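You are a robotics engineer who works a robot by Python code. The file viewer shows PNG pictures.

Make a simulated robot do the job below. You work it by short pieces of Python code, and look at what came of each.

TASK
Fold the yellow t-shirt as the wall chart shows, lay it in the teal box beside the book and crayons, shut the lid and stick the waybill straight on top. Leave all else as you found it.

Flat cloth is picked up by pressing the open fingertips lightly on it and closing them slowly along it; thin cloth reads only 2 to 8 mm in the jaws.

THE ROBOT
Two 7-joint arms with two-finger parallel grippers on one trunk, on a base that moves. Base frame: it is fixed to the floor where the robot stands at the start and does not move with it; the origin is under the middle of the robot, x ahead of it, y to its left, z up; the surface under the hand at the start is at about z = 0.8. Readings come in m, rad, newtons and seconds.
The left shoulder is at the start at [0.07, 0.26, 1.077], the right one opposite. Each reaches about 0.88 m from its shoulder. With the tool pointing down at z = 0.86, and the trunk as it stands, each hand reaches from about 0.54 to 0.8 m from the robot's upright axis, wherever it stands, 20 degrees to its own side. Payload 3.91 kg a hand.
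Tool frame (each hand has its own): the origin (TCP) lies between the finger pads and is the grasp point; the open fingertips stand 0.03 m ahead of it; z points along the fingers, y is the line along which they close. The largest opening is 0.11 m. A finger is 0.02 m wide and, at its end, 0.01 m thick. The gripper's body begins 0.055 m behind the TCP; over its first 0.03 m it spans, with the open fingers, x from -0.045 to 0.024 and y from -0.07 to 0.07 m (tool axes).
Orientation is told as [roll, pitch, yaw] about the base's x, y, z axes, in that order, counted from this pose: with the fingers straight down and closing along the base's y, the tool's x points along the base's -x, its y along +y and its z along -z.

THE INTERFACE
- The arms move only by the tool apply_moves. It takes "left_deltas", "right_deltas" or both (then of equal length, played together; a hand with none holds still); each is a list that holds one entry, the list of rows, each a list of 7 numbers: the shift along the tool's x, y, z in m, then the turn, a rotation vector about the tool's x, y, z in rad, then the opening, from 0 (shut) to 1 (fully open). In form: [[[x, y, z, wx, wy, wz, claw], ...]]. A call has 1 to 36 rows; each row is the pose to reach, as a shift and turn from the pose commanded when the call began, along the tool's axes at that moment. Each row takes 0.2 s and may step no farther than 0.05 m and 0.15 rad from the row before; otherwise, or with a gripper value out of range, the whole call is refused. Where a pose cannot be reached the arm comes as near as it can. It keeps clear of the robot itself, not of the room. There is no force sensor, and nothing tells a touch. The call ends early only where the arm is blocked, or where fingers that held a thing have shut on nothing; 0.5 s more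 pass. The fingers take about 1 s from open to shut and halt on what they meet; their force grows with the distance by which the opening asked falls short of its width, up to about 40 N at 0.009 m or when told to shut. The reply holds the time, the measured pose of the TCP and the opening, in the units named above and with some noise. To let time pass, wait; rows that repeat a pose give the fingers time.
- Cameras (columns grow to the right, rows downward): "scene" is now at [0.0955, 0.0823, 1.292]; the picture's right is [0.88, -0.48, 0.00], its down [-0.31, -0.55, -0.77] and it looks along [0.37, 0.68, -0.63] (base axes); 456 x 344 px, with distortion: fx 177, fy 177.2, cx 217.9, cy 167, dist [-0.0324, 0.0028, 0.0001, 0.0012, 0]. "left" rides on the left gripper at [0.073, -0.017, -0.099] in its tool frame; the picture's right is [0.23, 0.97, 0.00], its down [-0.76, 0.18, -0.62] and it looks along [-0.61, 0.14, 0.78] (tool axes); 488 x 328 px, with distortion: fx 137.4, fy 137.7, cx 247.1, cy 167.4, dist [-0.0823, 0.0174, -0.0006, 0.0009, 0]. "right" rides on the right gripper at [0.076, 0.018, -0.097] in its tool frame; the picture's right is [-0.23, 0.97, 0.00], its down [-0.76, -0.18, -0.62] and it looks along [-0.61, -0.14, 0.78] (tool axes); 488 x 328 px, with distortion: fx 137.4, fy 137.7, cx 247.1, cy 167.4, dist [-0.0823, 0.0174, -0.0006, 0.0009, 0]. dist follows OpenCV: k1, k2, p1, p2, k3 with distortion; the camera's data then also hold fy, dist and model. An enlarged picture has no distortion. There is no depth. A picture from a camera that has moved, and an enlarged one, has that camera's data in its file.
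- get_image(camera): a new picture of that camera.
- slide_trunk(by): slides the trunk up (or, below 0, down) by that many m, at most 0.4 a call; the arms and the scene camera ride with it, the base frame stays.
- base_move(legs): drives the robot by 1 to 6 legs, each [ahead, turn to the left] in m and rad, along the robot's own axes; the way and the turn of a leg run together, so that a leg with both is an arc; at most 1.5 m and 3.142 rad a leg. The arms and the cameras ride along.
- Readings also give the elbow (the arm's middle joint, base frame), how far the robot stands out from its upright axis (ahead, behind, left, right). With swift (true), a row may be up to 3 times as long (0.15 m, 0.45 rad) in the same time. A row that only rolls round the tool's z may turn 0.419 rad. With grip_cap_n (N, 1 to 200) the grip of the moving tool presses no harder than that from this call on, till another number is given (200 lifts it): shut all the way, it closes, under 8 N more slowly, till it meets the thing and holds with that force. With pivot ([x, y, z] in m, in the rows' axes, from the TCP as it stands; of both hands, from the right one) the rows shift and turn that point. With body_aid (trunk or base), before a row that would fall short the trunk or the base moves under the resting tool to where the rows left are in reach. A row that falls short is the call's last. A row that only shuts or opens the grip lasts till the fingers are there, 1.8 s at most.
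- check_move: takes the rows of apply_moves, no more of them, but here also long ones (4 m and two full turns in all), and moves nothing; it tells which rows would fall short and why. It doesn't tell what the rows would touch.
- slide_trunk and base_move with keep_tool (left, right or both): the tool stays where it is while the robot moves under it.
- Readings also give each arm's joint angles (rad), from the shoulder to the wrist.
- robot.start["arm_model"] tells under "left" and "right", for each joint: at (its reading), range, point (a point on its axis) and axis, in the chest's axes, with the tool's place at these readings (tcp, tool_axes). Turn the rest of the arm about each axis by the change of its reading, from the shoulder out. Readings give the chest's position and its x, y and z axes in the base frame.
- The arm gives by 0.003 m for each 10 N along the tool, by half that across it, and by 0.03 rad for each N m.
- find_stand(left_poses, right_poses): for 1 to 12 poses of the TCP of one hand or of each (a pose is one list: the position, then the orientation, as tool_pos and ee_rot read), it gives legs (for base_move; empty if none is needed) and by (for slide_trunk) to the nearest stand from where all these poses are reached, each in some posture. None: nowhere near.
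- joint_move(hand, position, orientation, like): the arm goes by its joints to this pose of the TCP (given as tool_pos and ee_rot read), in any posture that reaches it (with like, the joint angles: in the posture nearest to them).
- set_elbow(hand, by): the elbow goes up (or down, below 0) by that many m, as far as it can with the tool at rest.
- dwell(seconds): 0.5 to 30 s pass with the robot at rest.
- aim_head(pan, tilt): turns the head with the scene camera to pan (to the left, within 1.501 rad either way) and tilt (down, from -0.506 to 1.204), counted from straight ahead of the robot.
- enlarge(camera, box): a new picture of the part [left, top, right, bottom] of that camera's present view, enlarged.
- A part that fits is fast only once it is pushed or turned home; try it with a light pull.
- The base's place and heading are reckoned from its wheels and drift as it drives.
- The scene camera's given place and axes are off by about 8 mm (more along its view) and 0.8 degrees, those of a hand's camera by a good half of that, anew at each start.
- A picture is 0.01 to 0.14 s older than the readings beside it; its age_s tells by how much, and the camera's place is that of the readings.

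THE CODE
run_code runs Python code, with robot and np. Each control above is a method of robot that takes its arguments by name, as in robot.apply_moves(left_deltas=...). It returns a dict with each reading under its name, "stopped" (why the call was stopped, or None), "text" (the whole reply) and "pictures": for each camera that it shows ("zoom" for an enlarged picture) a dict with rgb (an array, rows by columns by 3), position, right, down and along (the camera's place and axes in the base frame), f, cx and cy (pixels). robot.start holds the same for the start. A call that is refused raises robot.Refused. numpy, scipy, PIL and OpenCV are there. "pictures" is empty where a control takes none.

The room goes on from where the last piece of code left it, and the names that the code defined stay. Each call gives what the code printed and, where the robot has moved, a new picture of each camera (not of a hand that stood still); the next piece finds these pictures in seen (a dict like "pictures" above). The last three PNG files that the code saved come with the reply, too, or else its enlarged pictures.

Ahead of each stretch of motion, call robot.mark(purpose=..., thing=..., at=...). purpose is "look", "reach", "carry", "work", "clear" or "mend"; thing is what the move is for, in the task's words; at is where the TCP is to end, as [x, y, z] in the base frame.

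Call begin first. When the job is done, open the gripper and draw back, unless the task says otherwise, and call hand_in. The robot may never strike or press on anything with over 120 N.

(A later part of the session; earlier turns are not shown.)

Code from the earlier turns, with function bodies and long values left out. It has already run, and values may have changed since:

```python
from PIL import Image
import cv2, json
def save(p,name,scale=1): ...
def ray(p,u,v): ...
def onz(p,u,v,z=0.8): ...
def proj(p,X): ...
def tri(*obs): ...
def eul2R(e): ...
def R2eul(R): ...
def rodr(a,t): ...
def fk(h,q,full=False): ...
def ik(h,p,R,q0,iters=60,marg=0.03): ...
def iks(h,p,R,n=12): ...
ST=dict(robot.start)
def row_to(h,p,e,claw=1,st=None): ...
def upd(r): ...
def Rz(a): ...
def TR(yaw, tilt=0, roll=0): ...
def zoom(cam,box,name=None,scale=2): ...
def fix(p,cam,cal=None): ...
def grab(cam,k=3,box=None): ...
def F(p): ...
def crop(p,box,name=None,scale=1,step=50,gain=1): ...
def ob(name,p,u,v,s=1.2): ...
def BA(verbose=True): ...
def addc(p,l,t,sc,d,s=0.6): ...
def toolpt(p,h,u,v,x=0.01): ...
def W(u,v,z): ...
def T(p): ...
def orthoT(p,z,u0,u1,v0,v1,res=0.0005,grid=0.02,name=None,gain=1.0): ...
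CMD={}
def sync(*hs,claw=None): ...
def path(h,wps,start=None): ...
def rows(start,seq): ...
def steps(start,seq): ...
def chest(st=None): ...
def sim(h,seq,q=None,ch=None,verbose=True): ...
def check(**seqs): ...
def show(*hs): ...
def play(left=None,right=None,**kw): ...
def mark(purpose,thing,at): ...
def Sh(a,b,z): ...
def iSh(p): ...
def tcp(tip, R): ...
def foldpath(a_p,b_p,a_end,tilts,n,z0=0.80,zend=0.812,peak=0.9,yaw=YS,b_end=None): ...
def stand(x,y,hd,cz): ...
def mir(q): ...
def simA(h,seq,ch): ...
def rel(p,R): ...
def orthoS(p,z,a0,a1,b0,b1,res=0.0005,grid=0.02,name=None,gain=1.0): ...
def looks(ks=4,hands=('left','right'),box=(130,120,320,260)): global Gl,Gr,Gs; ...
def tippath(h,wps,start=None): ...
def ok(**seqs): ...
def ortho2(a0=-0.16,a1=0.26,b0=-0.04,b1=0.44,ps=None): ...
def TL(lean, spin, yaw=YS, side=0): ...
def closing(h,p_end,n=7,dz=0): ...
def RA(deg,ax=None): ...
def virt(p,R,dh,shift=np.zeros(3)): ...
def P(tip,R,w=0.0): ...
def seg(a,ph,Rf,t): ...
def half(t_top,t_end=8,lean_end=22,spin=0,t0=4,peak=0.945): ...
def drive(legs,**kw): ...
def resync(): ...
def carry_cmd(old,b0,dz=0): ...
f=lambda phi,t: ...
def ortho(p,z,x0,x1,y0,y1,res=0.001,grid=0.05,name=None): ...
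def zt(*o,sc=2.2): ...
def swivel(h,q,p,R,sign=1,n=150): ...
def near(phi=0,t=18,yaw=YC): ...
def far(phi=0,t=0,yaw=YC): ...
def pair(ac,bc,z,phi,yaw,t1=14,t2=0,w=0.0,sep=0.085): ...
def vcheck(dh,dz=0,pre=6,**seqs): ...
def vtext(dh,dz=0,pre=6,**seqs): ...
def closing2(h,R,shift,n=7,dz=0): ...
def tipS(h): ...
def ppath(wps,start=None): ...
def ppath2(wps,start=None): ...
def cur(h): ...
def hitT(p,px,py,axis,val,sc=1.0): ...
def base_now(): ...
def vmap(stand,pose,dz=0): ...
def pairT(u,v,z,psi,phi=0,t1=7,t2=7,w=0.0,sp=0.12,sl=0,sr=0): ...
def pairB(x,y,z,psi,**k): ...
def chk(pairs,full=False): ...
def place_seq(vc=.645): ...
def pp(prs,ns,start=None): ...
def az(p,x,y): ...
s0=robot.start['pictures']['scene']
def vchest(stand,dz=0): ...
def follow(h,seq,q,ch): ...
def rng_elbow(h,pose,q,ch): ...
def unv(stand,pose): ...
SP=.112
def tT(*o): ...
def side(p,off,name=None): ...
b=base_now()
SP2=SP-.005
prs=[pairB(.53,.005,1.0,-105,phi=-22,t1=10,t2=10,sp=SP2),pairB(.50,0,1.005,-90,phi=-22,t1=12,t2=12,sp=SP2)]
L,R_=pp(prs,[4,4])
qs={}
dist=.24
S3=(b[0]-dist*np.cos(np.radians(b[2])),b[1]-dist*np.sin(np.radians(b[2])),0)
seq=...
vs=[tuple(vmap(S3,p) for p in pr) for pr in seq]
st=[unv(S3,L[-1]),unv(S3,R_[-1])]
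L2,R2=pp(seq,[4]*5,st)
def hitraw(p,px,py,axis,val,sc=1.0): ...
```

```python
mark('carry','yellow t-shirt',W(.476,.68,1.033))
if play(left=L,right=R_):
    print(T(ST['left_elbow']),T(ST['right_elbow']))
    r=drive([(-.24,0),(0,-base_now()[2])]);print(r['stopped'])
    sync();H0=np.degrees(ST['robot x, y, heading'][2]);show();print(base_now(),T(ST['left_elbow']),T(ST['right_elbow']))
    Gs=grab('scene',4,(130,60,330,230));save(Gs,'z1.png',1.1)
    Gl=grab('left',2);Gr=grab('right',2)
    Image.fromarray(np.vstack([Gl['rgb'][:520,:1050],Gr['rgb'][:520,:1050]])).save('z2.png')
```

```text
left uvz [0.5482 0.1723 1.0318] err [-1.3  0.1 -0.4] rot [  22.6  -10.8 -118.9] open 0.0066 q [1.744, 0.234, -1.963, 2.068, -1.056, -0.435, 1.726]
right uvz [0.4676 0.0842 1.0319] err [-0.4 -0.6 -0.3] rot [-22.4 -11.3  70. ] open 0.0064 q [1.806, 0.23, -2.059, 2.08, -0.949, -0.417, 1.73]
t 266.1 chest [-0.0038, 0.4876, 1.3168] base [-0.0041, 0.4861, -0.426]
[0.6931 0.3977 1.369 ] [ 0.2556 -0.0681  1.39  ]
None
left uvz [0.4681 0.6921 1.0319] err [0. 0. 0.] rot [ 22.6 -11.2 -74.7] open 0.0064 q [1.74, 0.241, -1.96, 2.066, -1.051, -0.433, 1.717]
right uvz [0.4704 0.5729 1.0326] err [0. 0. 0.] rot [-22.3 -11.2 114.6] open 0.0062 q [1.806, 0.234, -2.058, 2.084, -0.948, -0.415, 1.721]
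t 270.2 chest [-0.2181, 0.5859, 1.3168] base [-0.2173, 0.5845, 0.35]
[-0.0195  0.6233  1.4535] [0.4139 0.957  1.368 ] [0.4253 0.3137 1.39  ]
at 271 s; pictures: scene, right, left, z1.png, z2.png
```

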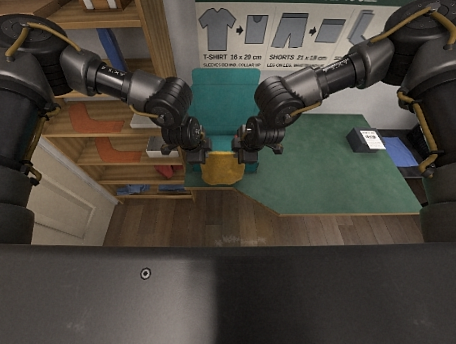

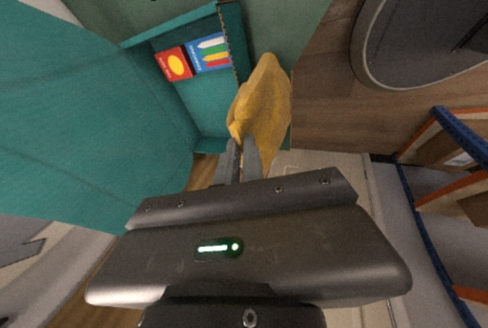

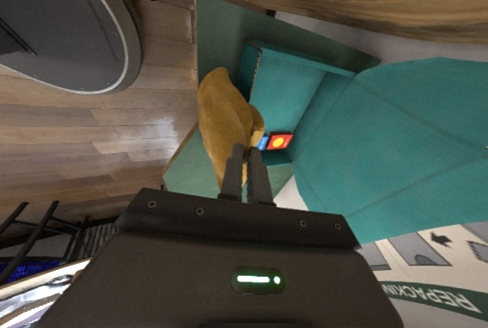

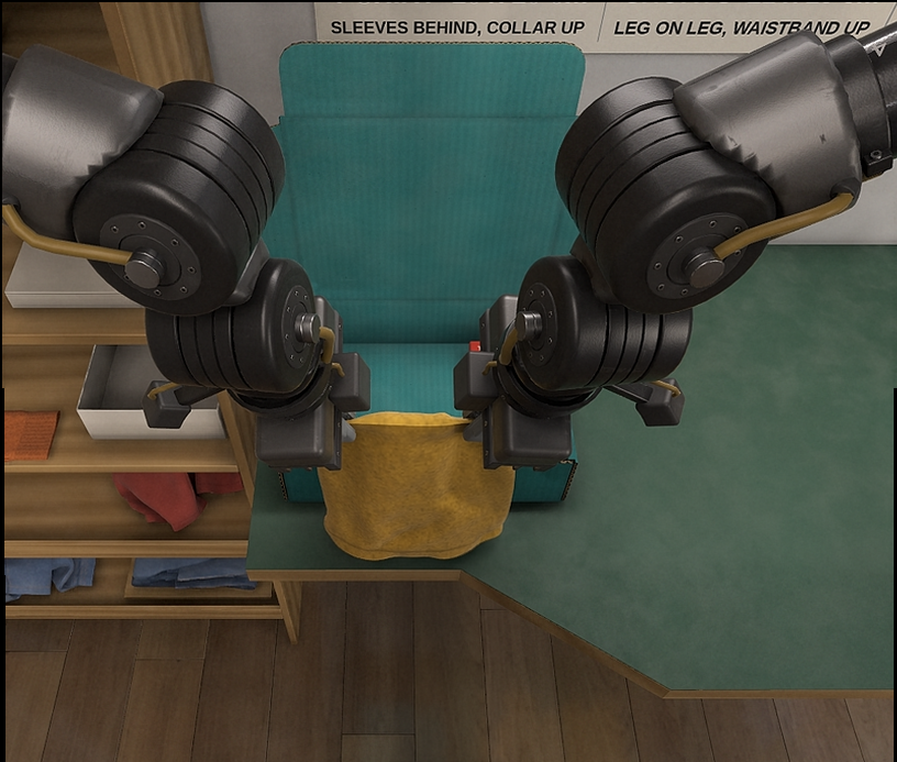

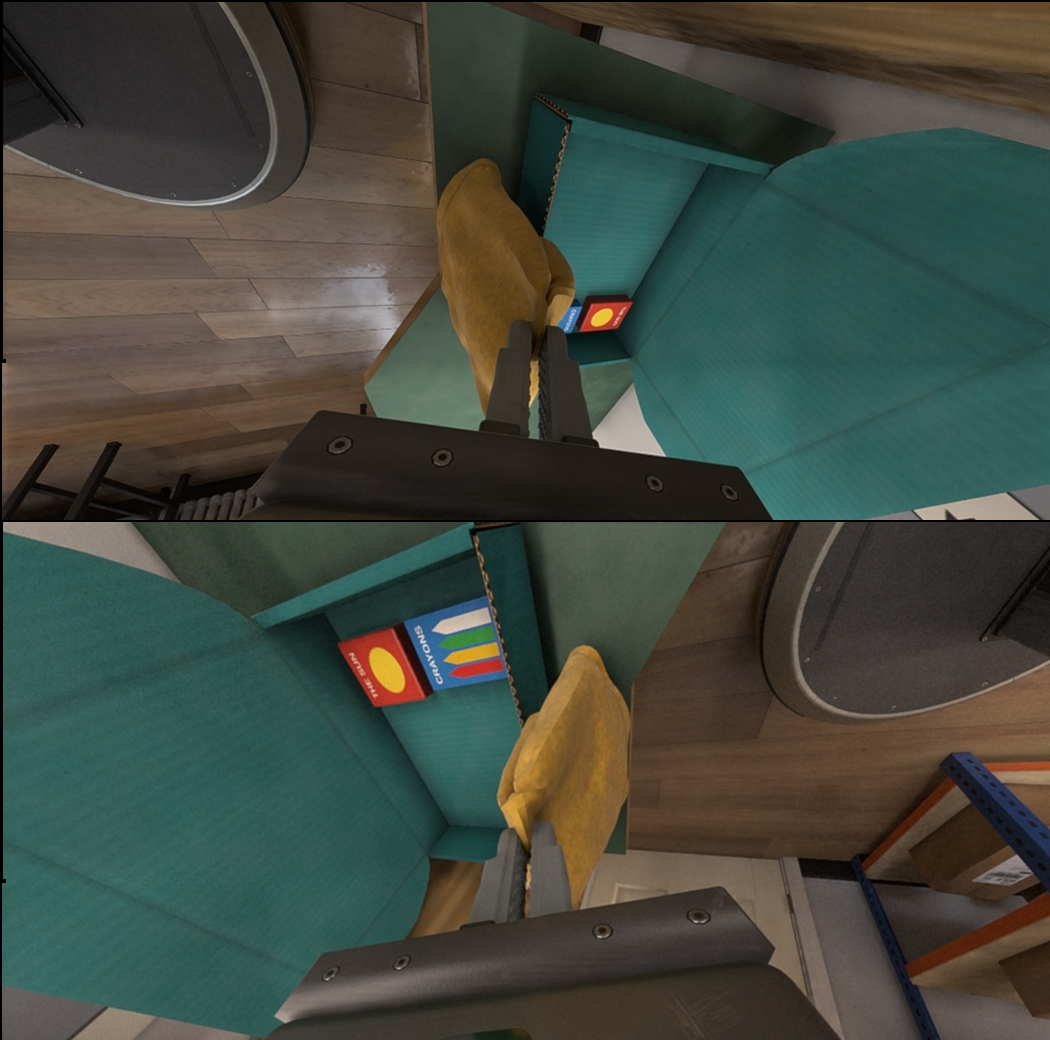

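```python
Image.fromarray(np.hstack([orthoT(p,0.875,.48,.80,.42,.78,res=0.0007) for p in(Gs,Gl,Gr)])).save('z1.png')
Image.fromarray(np.hstack([orthoT(p,0.803,.48,.80,.42,.78,res=0.0007) for p in(Gs,Gl,Gr)])).save('z2.png')
Image.fromarray(np.hstack([side(Gs,0.0),side(Gs,-0.01)])).save('z3.png')
print('hem L',tT((Gs,338,547,1.1),(Gl,487,160,1)),'hem R',tT((Gs,500,533,1.1),(Gr,585,646-520,1)))
```

```text
hem L (array([0.5011, 0.7017, 0.7577]), array([0.0055, 0.0055])) hem R (array([0.491 , 0.5365, 0.8094]), array([0.0037, 0.0037]))
at 271 s; pictures: z1.png, z2.png, z3.png
```

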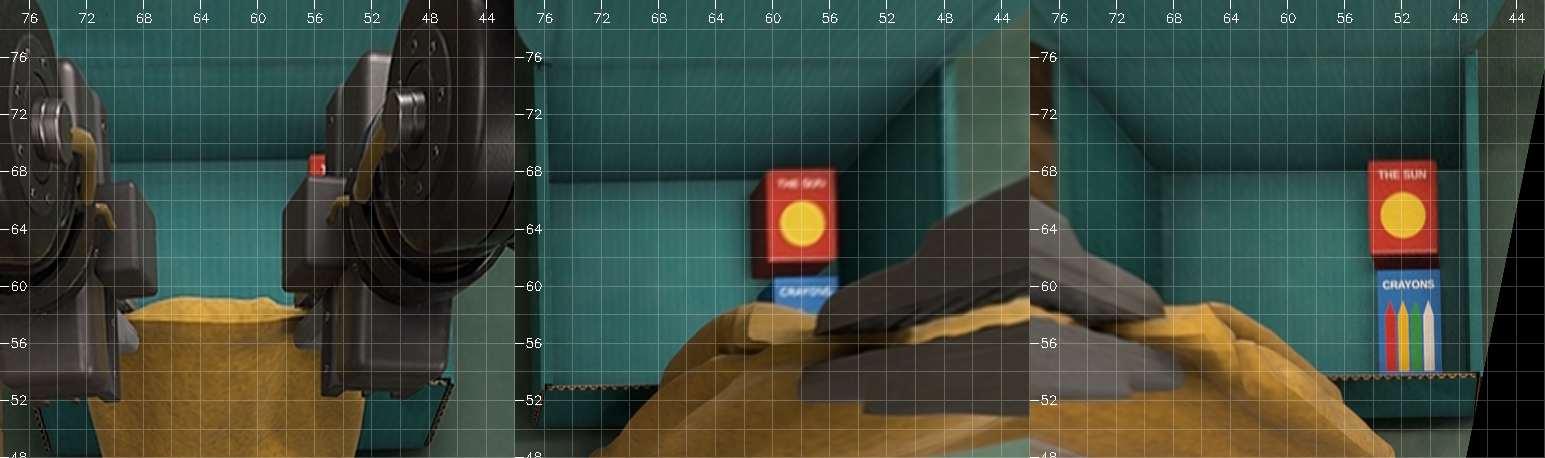

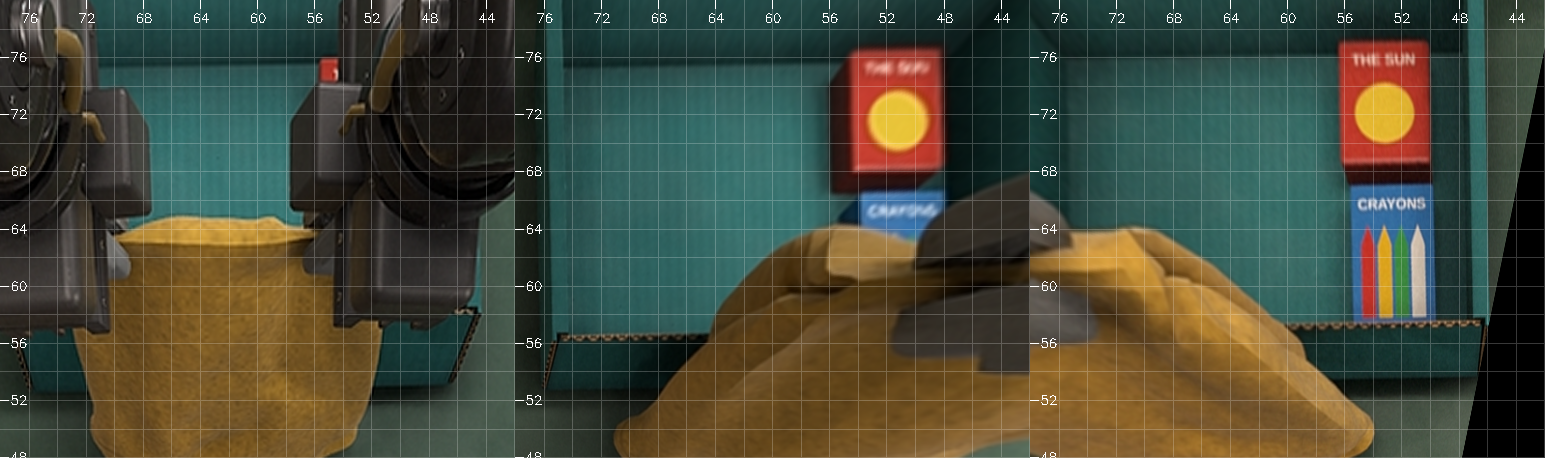

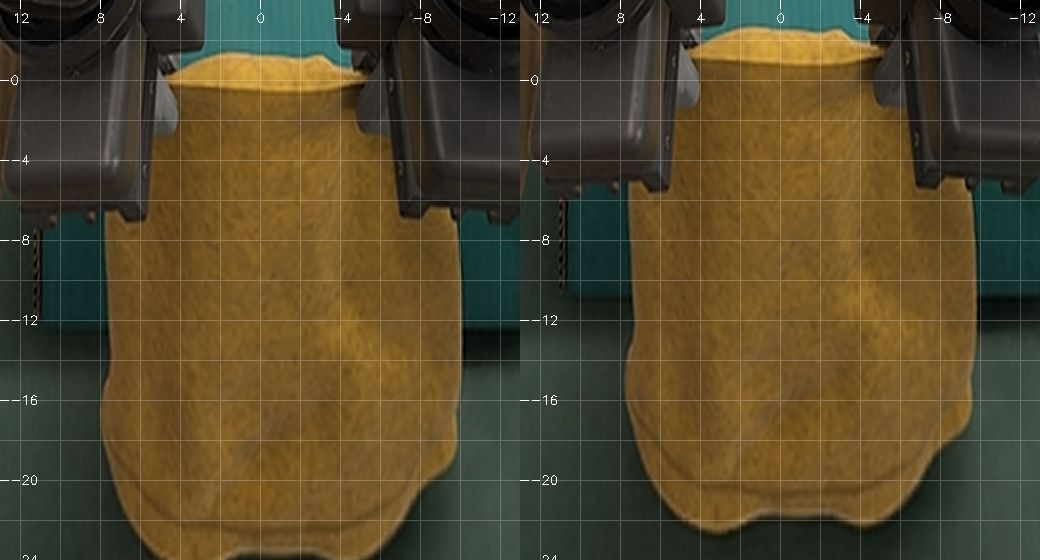

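```python
PS=-88.6
prs=[pairT(.487,.645,1.07,PS,-25,11,11,sp=SP2),pairT(.545,.661,1.098,PS,-30,10,10,sp=SP2),pairT(.65,.667,1.088,PS,-36,9,9,sp=SP2),pairT(.714,.668,1.042,PS,-39,8,8,sp=SP2),pairT(.732,.669,1.0,PS,-39,8,8,sp=SP2)]
L,R_=pp(prs,[4,3,4,4,4]);print(steps(CMD['left'],L))
if ok(left=L,right=R_):
    mark('carry','yellow t-shirt',L[-1][0])
    play(left=L,right=R_)
    print(T(ST['left_elbow']),T(ST['right_elbow']))
    Gs=grab('scene',5,(170,90,280,190));save(Gs,'z1.png',1.5)
    Gl=grab('left',3,(130,20,340,200));Gr=grab('right',3,(150,20,360,200))
    h_=min(Gl['rgb'].shape[0],Gr['rgb'].shape[0]);Image.fromarray(np.hstack([Gl['rgb'][:h_],Gr['rgb'][:h_]])).save('z2.png')
```

```text
(np.float64(0.02794025533372814), 0.03248452523508465)
left uvz [0.7126 0.7261 1.0225] err [ 0.7 -0.1 -0.6] rot [ 39.1  -6.3 -75.2] open 0.0064 q [1.634, 0.176, -2.049, 1.244, -0.696, -0.326, 1.018]
right uvz [0.7152 0.6106 1.0228] err [ 0.5 -0.3 -0.3] rot [-39.1  -6.4 115.1] open 0.0062 q [1.67, 0.014, -2.168, 1.152, -0.668, -0.255, 1.157]
t 275.0 chest [-0.2175, 0.5857, 1.3165] base [-0.2173, 0.5845, 0.35]
[0.4201 0.9348 1.326 ] [0.4337 0.3953 1.337 ]
at 276 s; pictures: scene, right, left, z1.png, z2.png
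```

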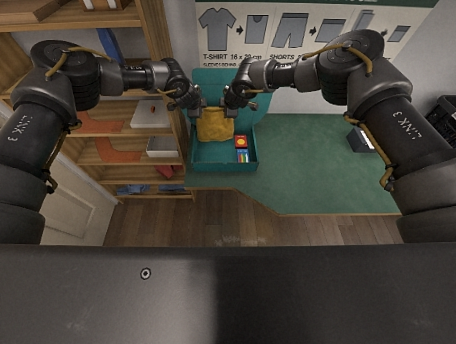

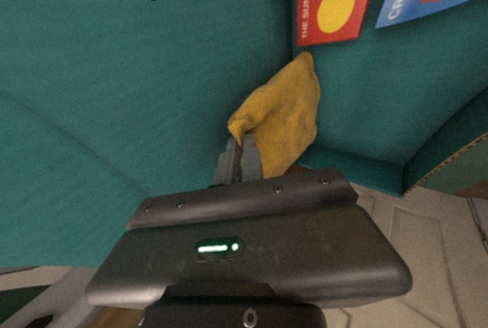

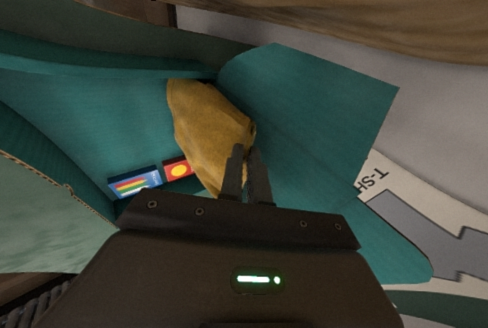

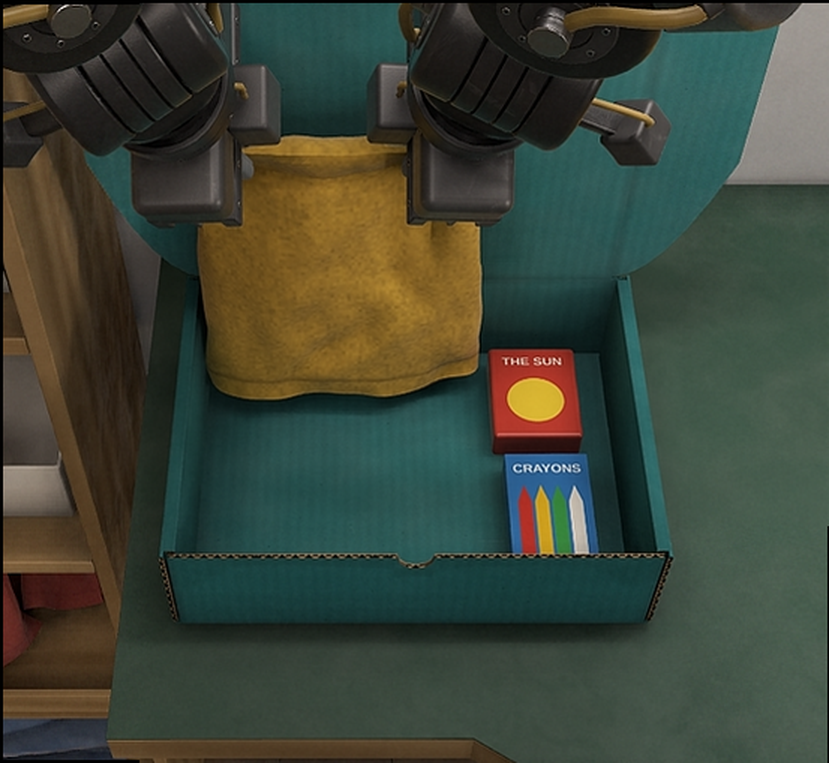

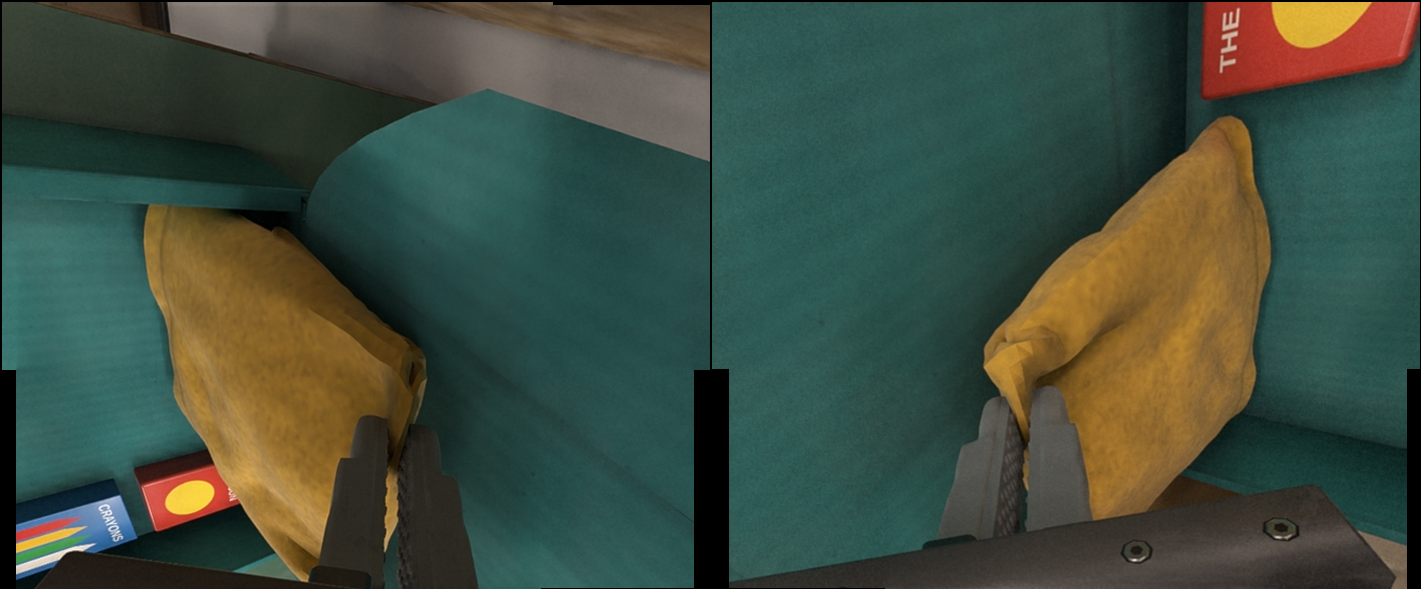

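```python
Image.fromarray(np.vstack([np.hstack([orthoT(p,zz,.66,.80,.52,.78,res=0.0006) for p in(Gs,Gl,Gr)]) for zz in(.804,.82)])).save('z2.png')
print(tT((Gs,478,373,1.5),(Gr,1236-710,118,1)))
```

```text
(array([0.7338, 0.5674, 0.8085]), array([0.0031, 0.0031]))
at 276 s; pictures: z2.png
```

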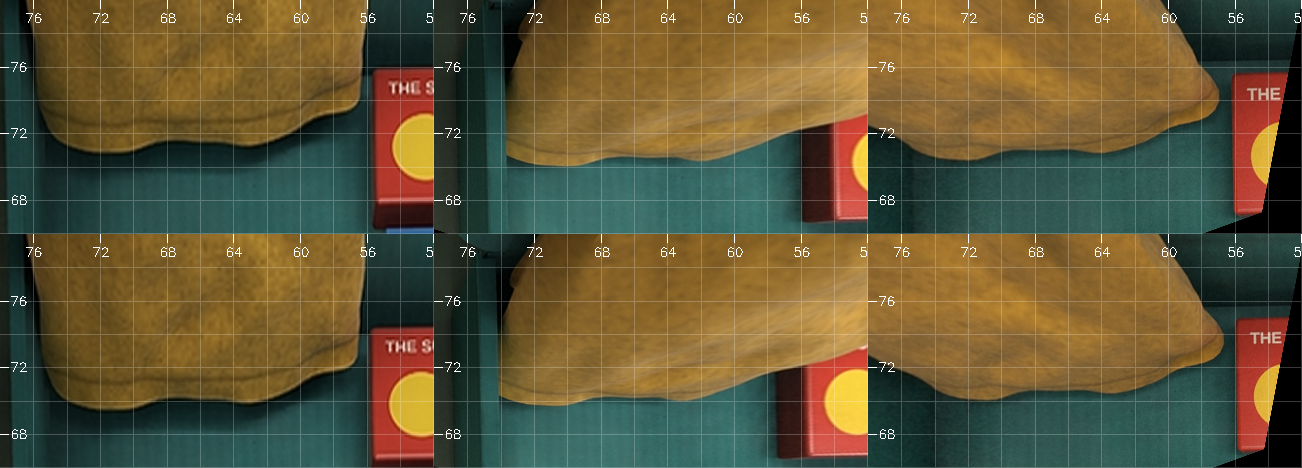

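```python
prs=[pairT(.730,.669,.972,PS,-39,8,8,sp=SP2),pairT(.708,.668,.948,PS,-39,8,8,sp=SP2),pairT(.665,.667,.908,PS,-37,8,8,sp=SP2)]
L,R_=pp(prs,[3,3,4])
def boxlook(sb=(170,100,280,200)):
    global Gs,Gl,Gr
    Gs=grab('scene',5,sb);save(Gs,'z1.png',1.5)
    Gl=grab('left',3,(150,20,360,200));Gr=grab('right',3,(130,20,340,200))
    h_=min(Gl['rgb'].shape[0],Gr['rgb'].shape[0]);Image.fromarray(np.hstack([Gl['rgb'][:h_],Gr['rgb'][:h_]])).save('z2.png')
if ok(left=L,right=R_):
    mark('carry','yellow t-shirt',L[-1][0])
    play(left=L,right=R_);boxlook()
```

```text
left uvz [0.6452 0.7237 0.9318] err [-0.5 -0.5  0.1] rot [ 37.4  -6.4 -74.9] open 0.0064 q [1.494, 0.209, -2.1, 1.403, -0.621, -0.527, 1.063]
right uvz [0.6489 0.6081 0.9319] err [ 0.4 -0.8  0.2] rot [-37.4  -6.6 114.9] open 0.0062 q [1.511, 0.063, -2.15, 1.309, -0.641, -0.483, 1.169]
t 278.0 chest [-0.2181, 0.5855, 1.3183] base [-0.2173, 0.5845, 0.35]
at 278 s; pictures: scene, right, left, z1.png, z2.png
```

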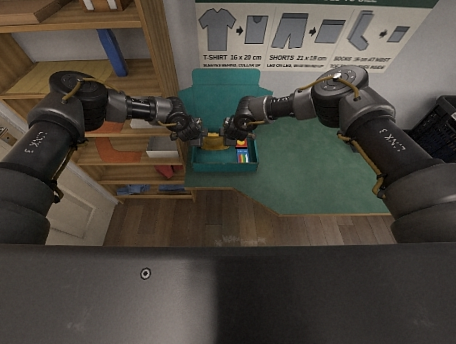

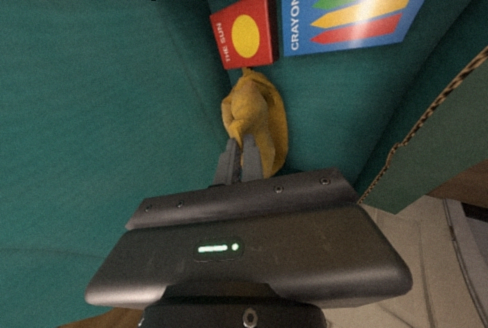

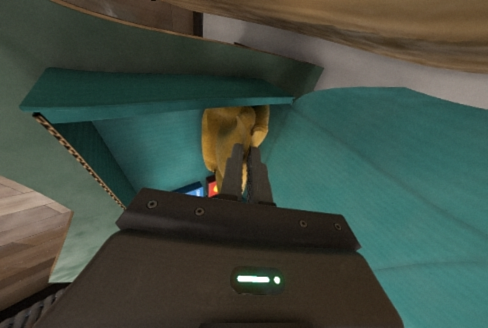

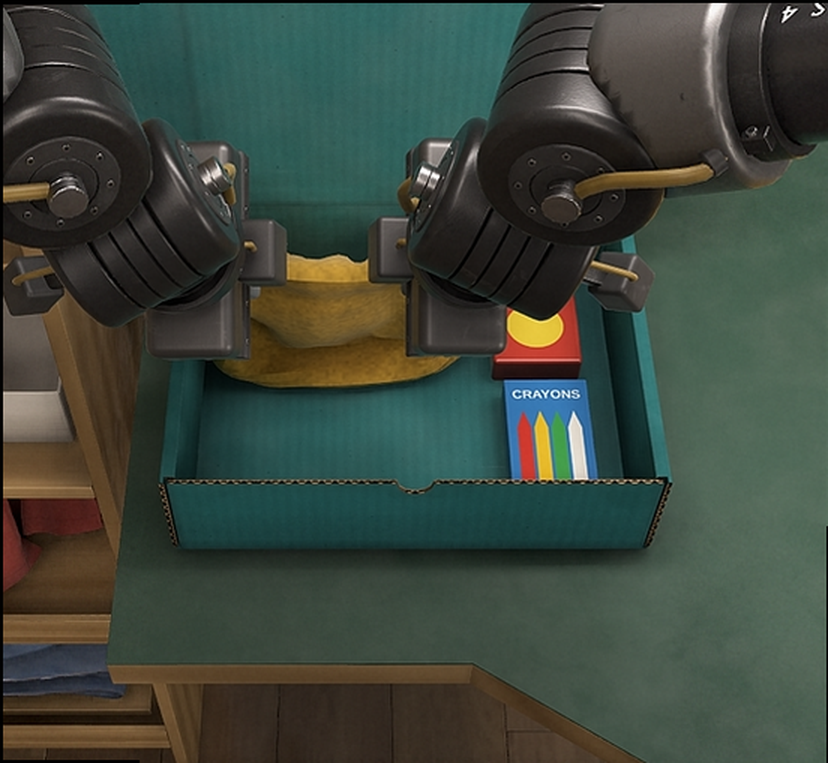

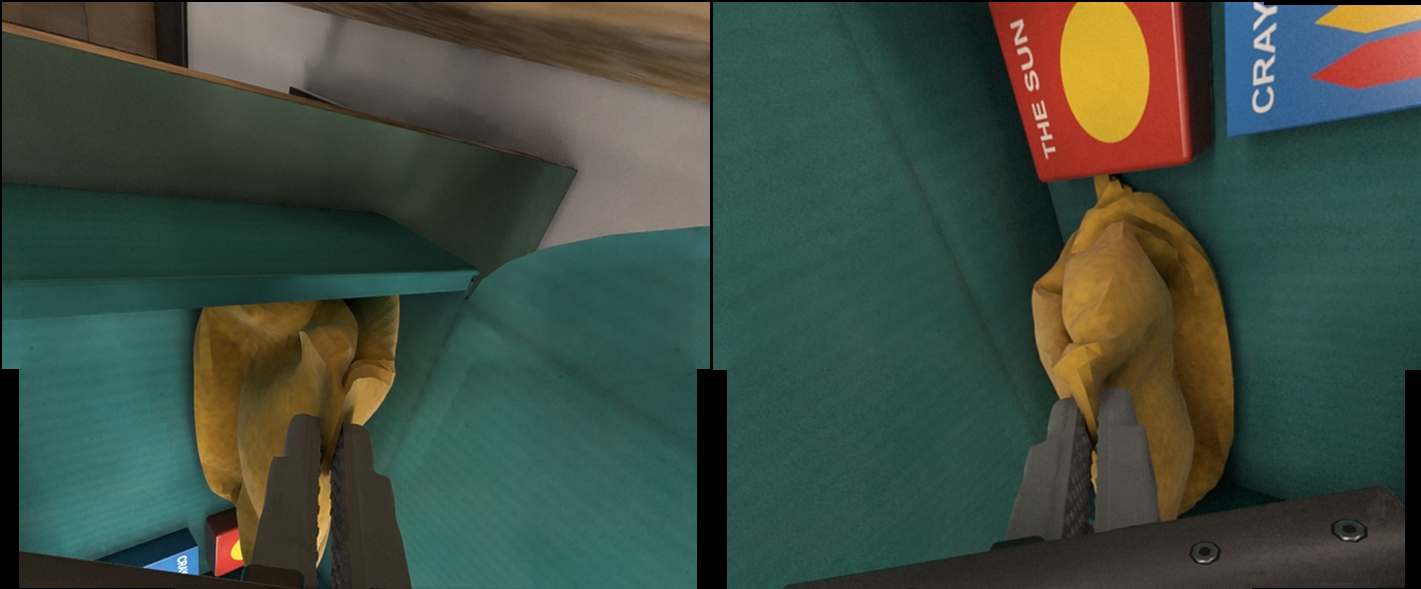

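```python
prs=[pairT(.612,.665,.868,PS,-26,8,8,sp=SP2),pairT(.572,.664,.833,PS,-11,8,8,sp=SP2)]
L,R_=pp(prs,[4,5]);print(steps(CMD['left'],L))
if ok(left=L,right=R_):
    mark('carry','yellow t-shirt',L[-1][0])
    play(left=L,right=R_);boxlook()
```

```text
(np.float64(0.017399208580540056), 0.05428840714559903)
left uvz [0.5642 0.7209 0.8625] err [-0.7 -0.6  0.3] rot [ 11.2  -7.9 -71.5] open 0.0062 q [1.412, 0.171, -2.054, 1.304, -0.831, -0.143, 1.136]
right uvz [0.5676 0.6062 0.8628] err [-0.1  0.   0.6] rot [-11.2  -8.  111.4] open 0.0048 q [1.421, 0.033, -2.098, 1.208, -0.82, -0.096, 1.21]
t 280.7 chest [-0.2181, 0.5853, 1.3156] base [-0.2173, 0.5845, 0.35]
at 281 s; pictures: scene, right, left, z1.png, z2.png
```

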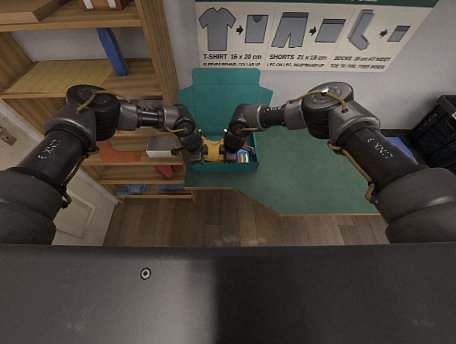

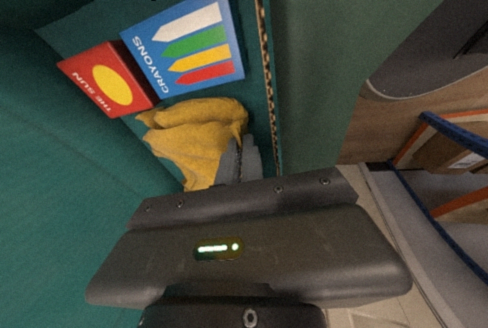

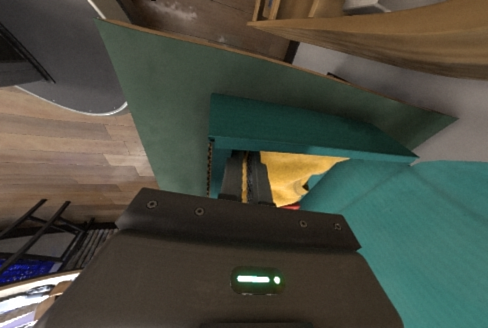

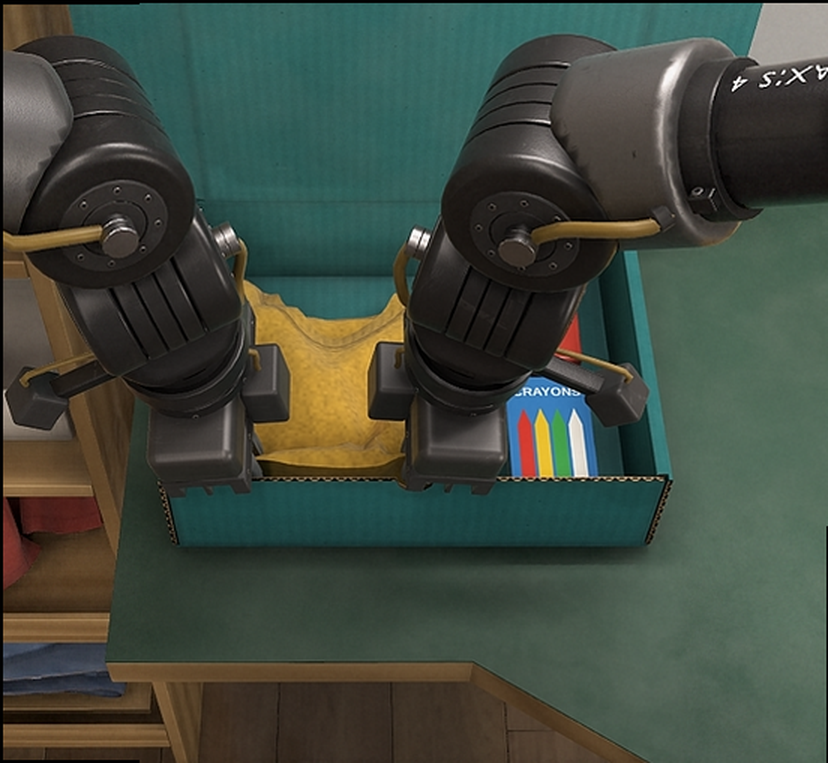

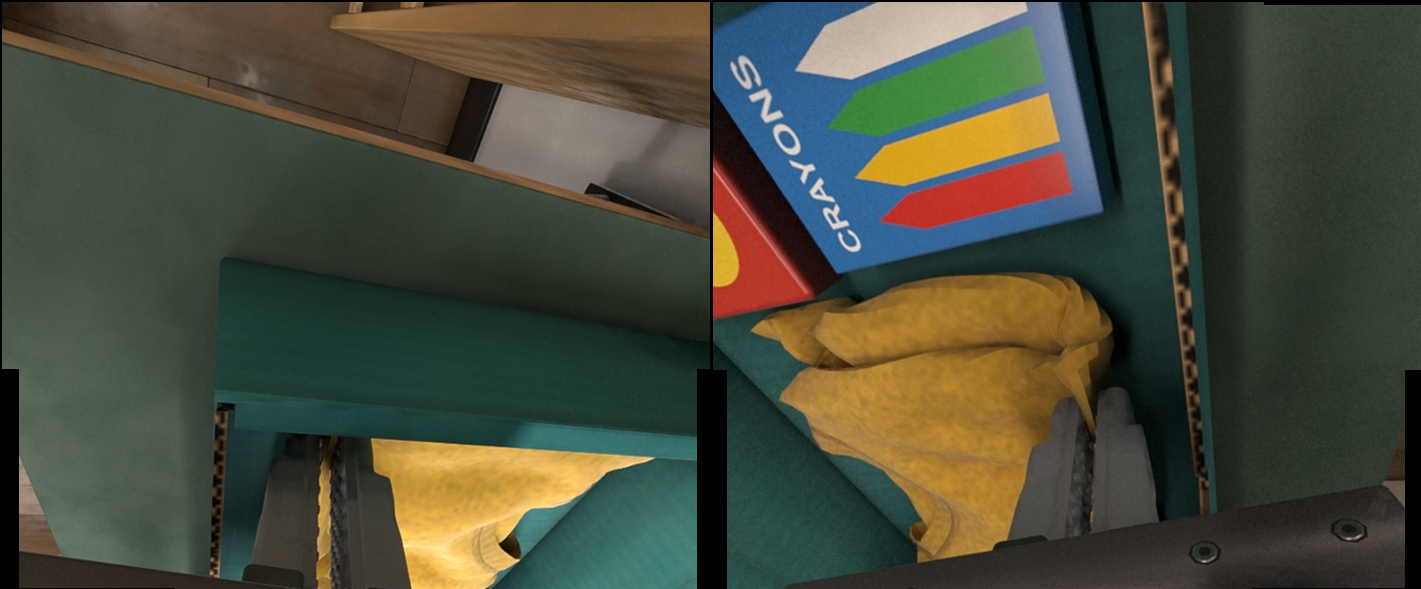

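```python
Image.fromarray(np.hstack([orthoT(p,0.825,.52,.78,.53,.77,res=0.0005) for p in(Gs,Gl,Gr)])).save('z2.png')
zs=zoom('scene',(198,132,232,160),'z1.png',2.0)
zl=zoom('left',(265,145,345,215));zr=zoom('right',(130,95,230,195))
Image.fromarray(np.hstack([cv2.resize(z['rgb'],(700,600)) for z in(zl,zr)])).save('z3.png')
```

```text
at 284 s; pictures: z2.png, z1.png, z3.png
```

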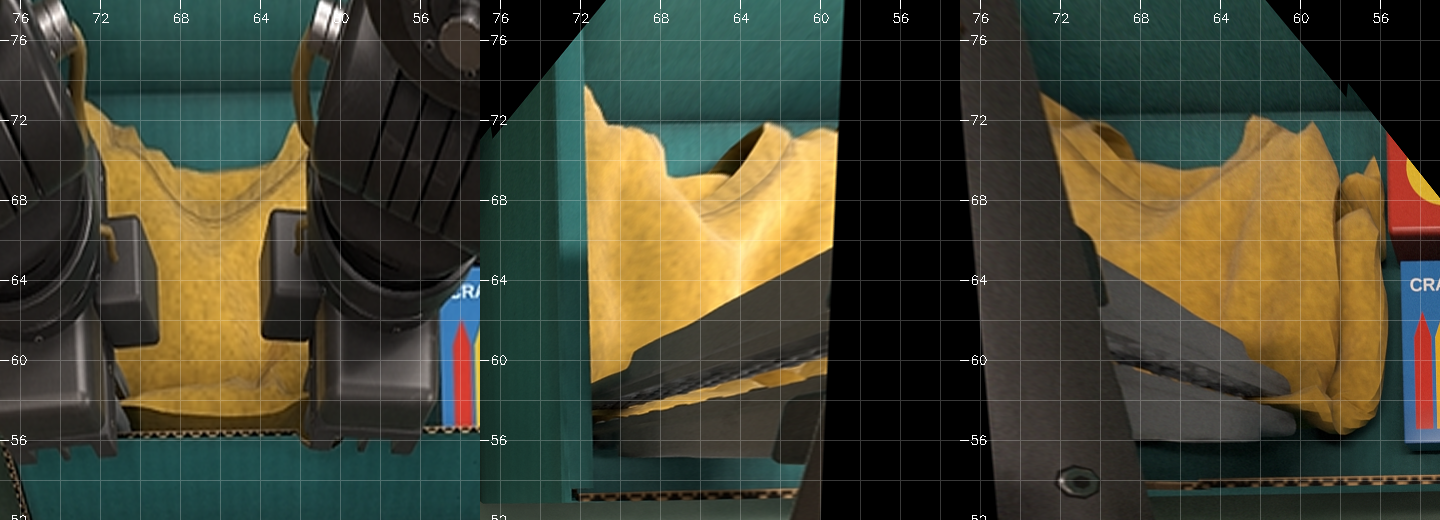

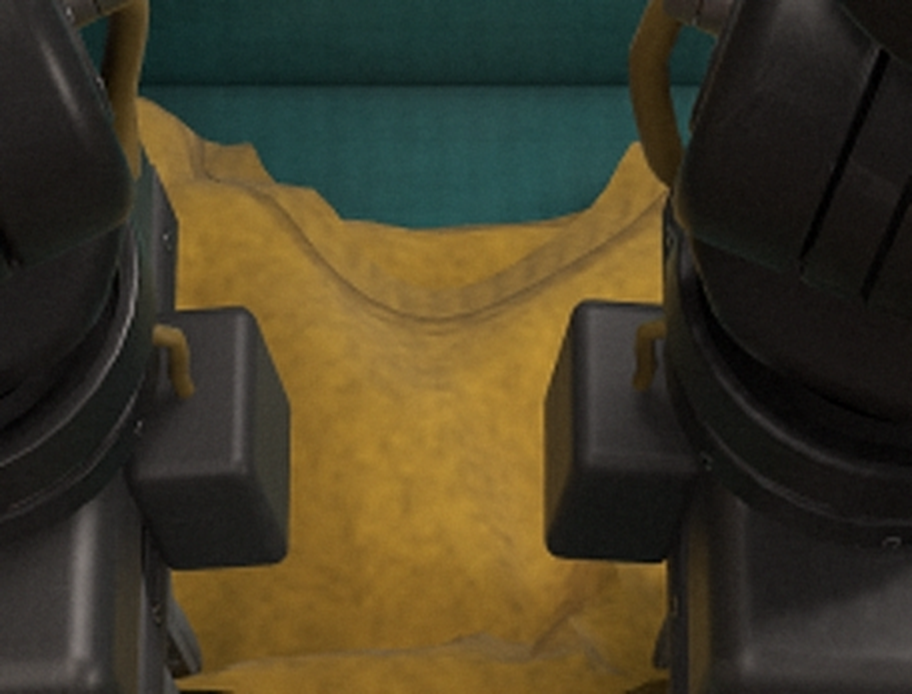

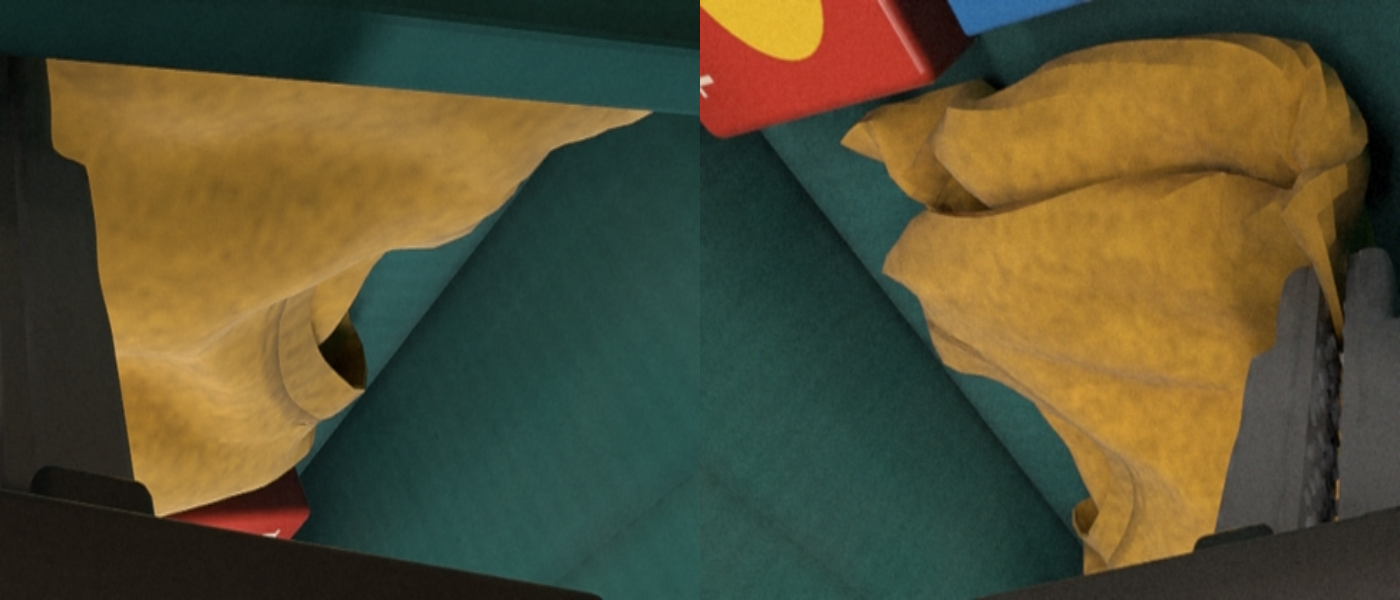

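```python
prs=[pairT(.61,.665,.88,PS,-25,8,8,sp=SP2),pairT(.68,.667,.955,PS,-37,8,8,sp=SP2),pairT(.736,.669,1.008,PS,-40,8,8,sp=SP2)]
L,R_=pp(prs,[4,4,4]);print(steps(CMD['left'],L))
if ok(left=L,right=R_):
    mark('mend','yellow t-shirt',L[-1][0])
    play(left=L,right=R_);boxlook((170,90,280,190))
    Image.fromarray(np.hstack([orthoT(p,.818,.66,.80,.52,.78,res=0.0006) for p in(Gs,Gl,Gr)])).save('z3.png')
```

```text
(np.float64(0.02643942858721799), 0.06442194871243494)
left uvz [0.7157 0.7249 1.0305] err [ 0.2 -1.3 -0.3] rot [ 40.2  -6.  -75.2] open 0.0051 q [1.644, 0.175, -2.051, 1.248, -0.696, -0.34, 1.019]
right uvz [0.7179 0.6103 1.0307] err [-0.5 -0.6 -0.1] rot [-40.3  -6.1 115.2] open 0.0046 q [1.648, 0.038, -2.08, 1.148, -0.714, -0.307, 1.091]
t 286.8 chest [-0.2177, 0.5851, 1.3164] base [-0.2173, 0.5845, 0.35]
at 288 s; pictures: scene, right, left, z1.png, z2.png, z3.png
```

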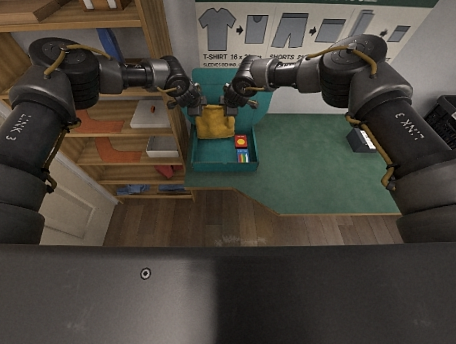

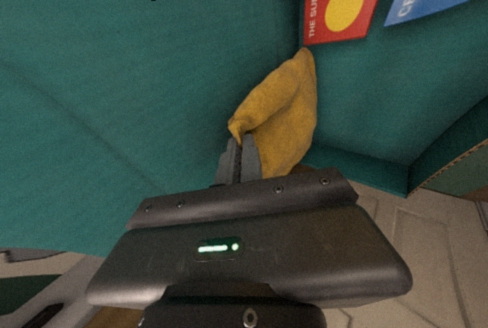

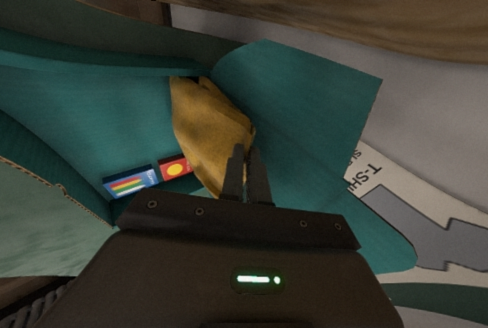

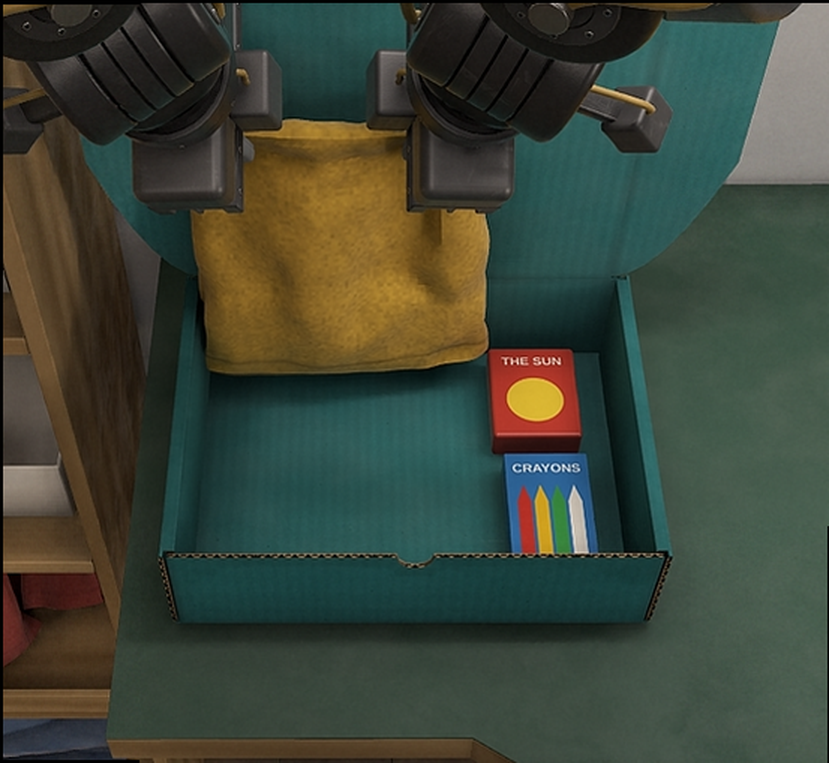

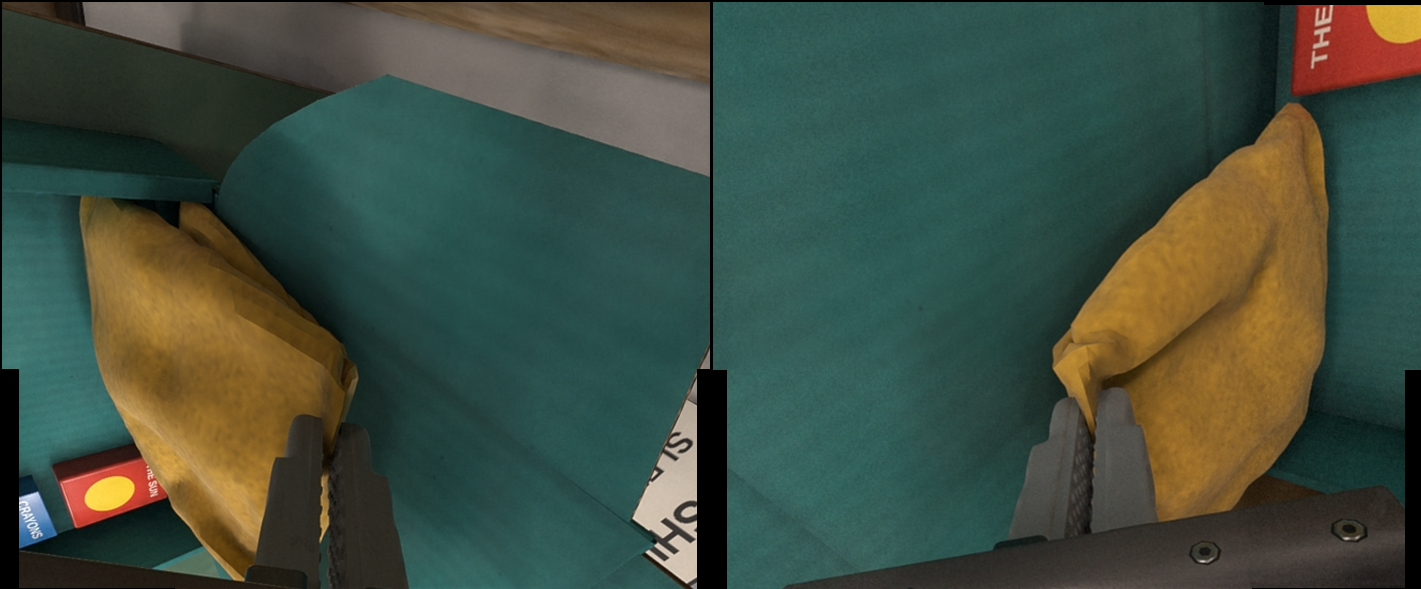

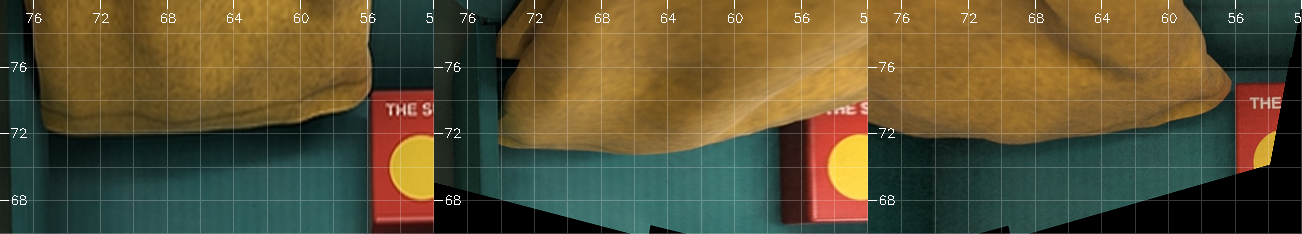

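```python
prs=[pairT(.733,.670,.986,PS,-40,8,8,sp=SP2-.002),pairT(.672,.668,.942,PS,-36,8,8,sp=SP2-.004),pairT(.612,.666,.895,PS,-25,8,8,sp=SP2-.004),pairT(.566,.665,.856,PS,-10,8,8,sp=SP2-.004)]
L,R_=pp(prs,[3,5,4,5]);print(steps(CMD['left'],L))
if ok(left=L,right=R_):
    mark('mend','yellow t-shirt',L[-1][0])
    play(left=L,right=R_);boxlook()
    Image.fromarray(np.hstack([orthoT(p,0.822,.52,.78,.53,.77,res=0.0005) for p in(Gs,Gl,Gr)])).save('z3.png')
```

```text
(np.float64(0.019052839265162345), 0.05596962166465801)
left uvz [0.5595 0.7201 0.8851] err [ 0.  -0.5 -0.2] rot [  9.9  -7.9 -71.3] open 0.0048 q [1.456, 0.183, -2.039, 1.358, -0.876, -0.119, 1.176]
right uvz [0.5619 0.6094 0.8854] err [-0.3  0.2  0.1] rot [ -9.8  -8.  111.4] open 0.0046 q [1.454, 0.045, -2.056, 1.258, -0.88, -0.082, 1.232]
t 291.4 chest [-0.2177, 0.5855, 1.3161] base [-0.2173, 0.5845, 0.35]
at 292 s; pictures: scene, right, left, z1.png, z2.png, z3.png
```

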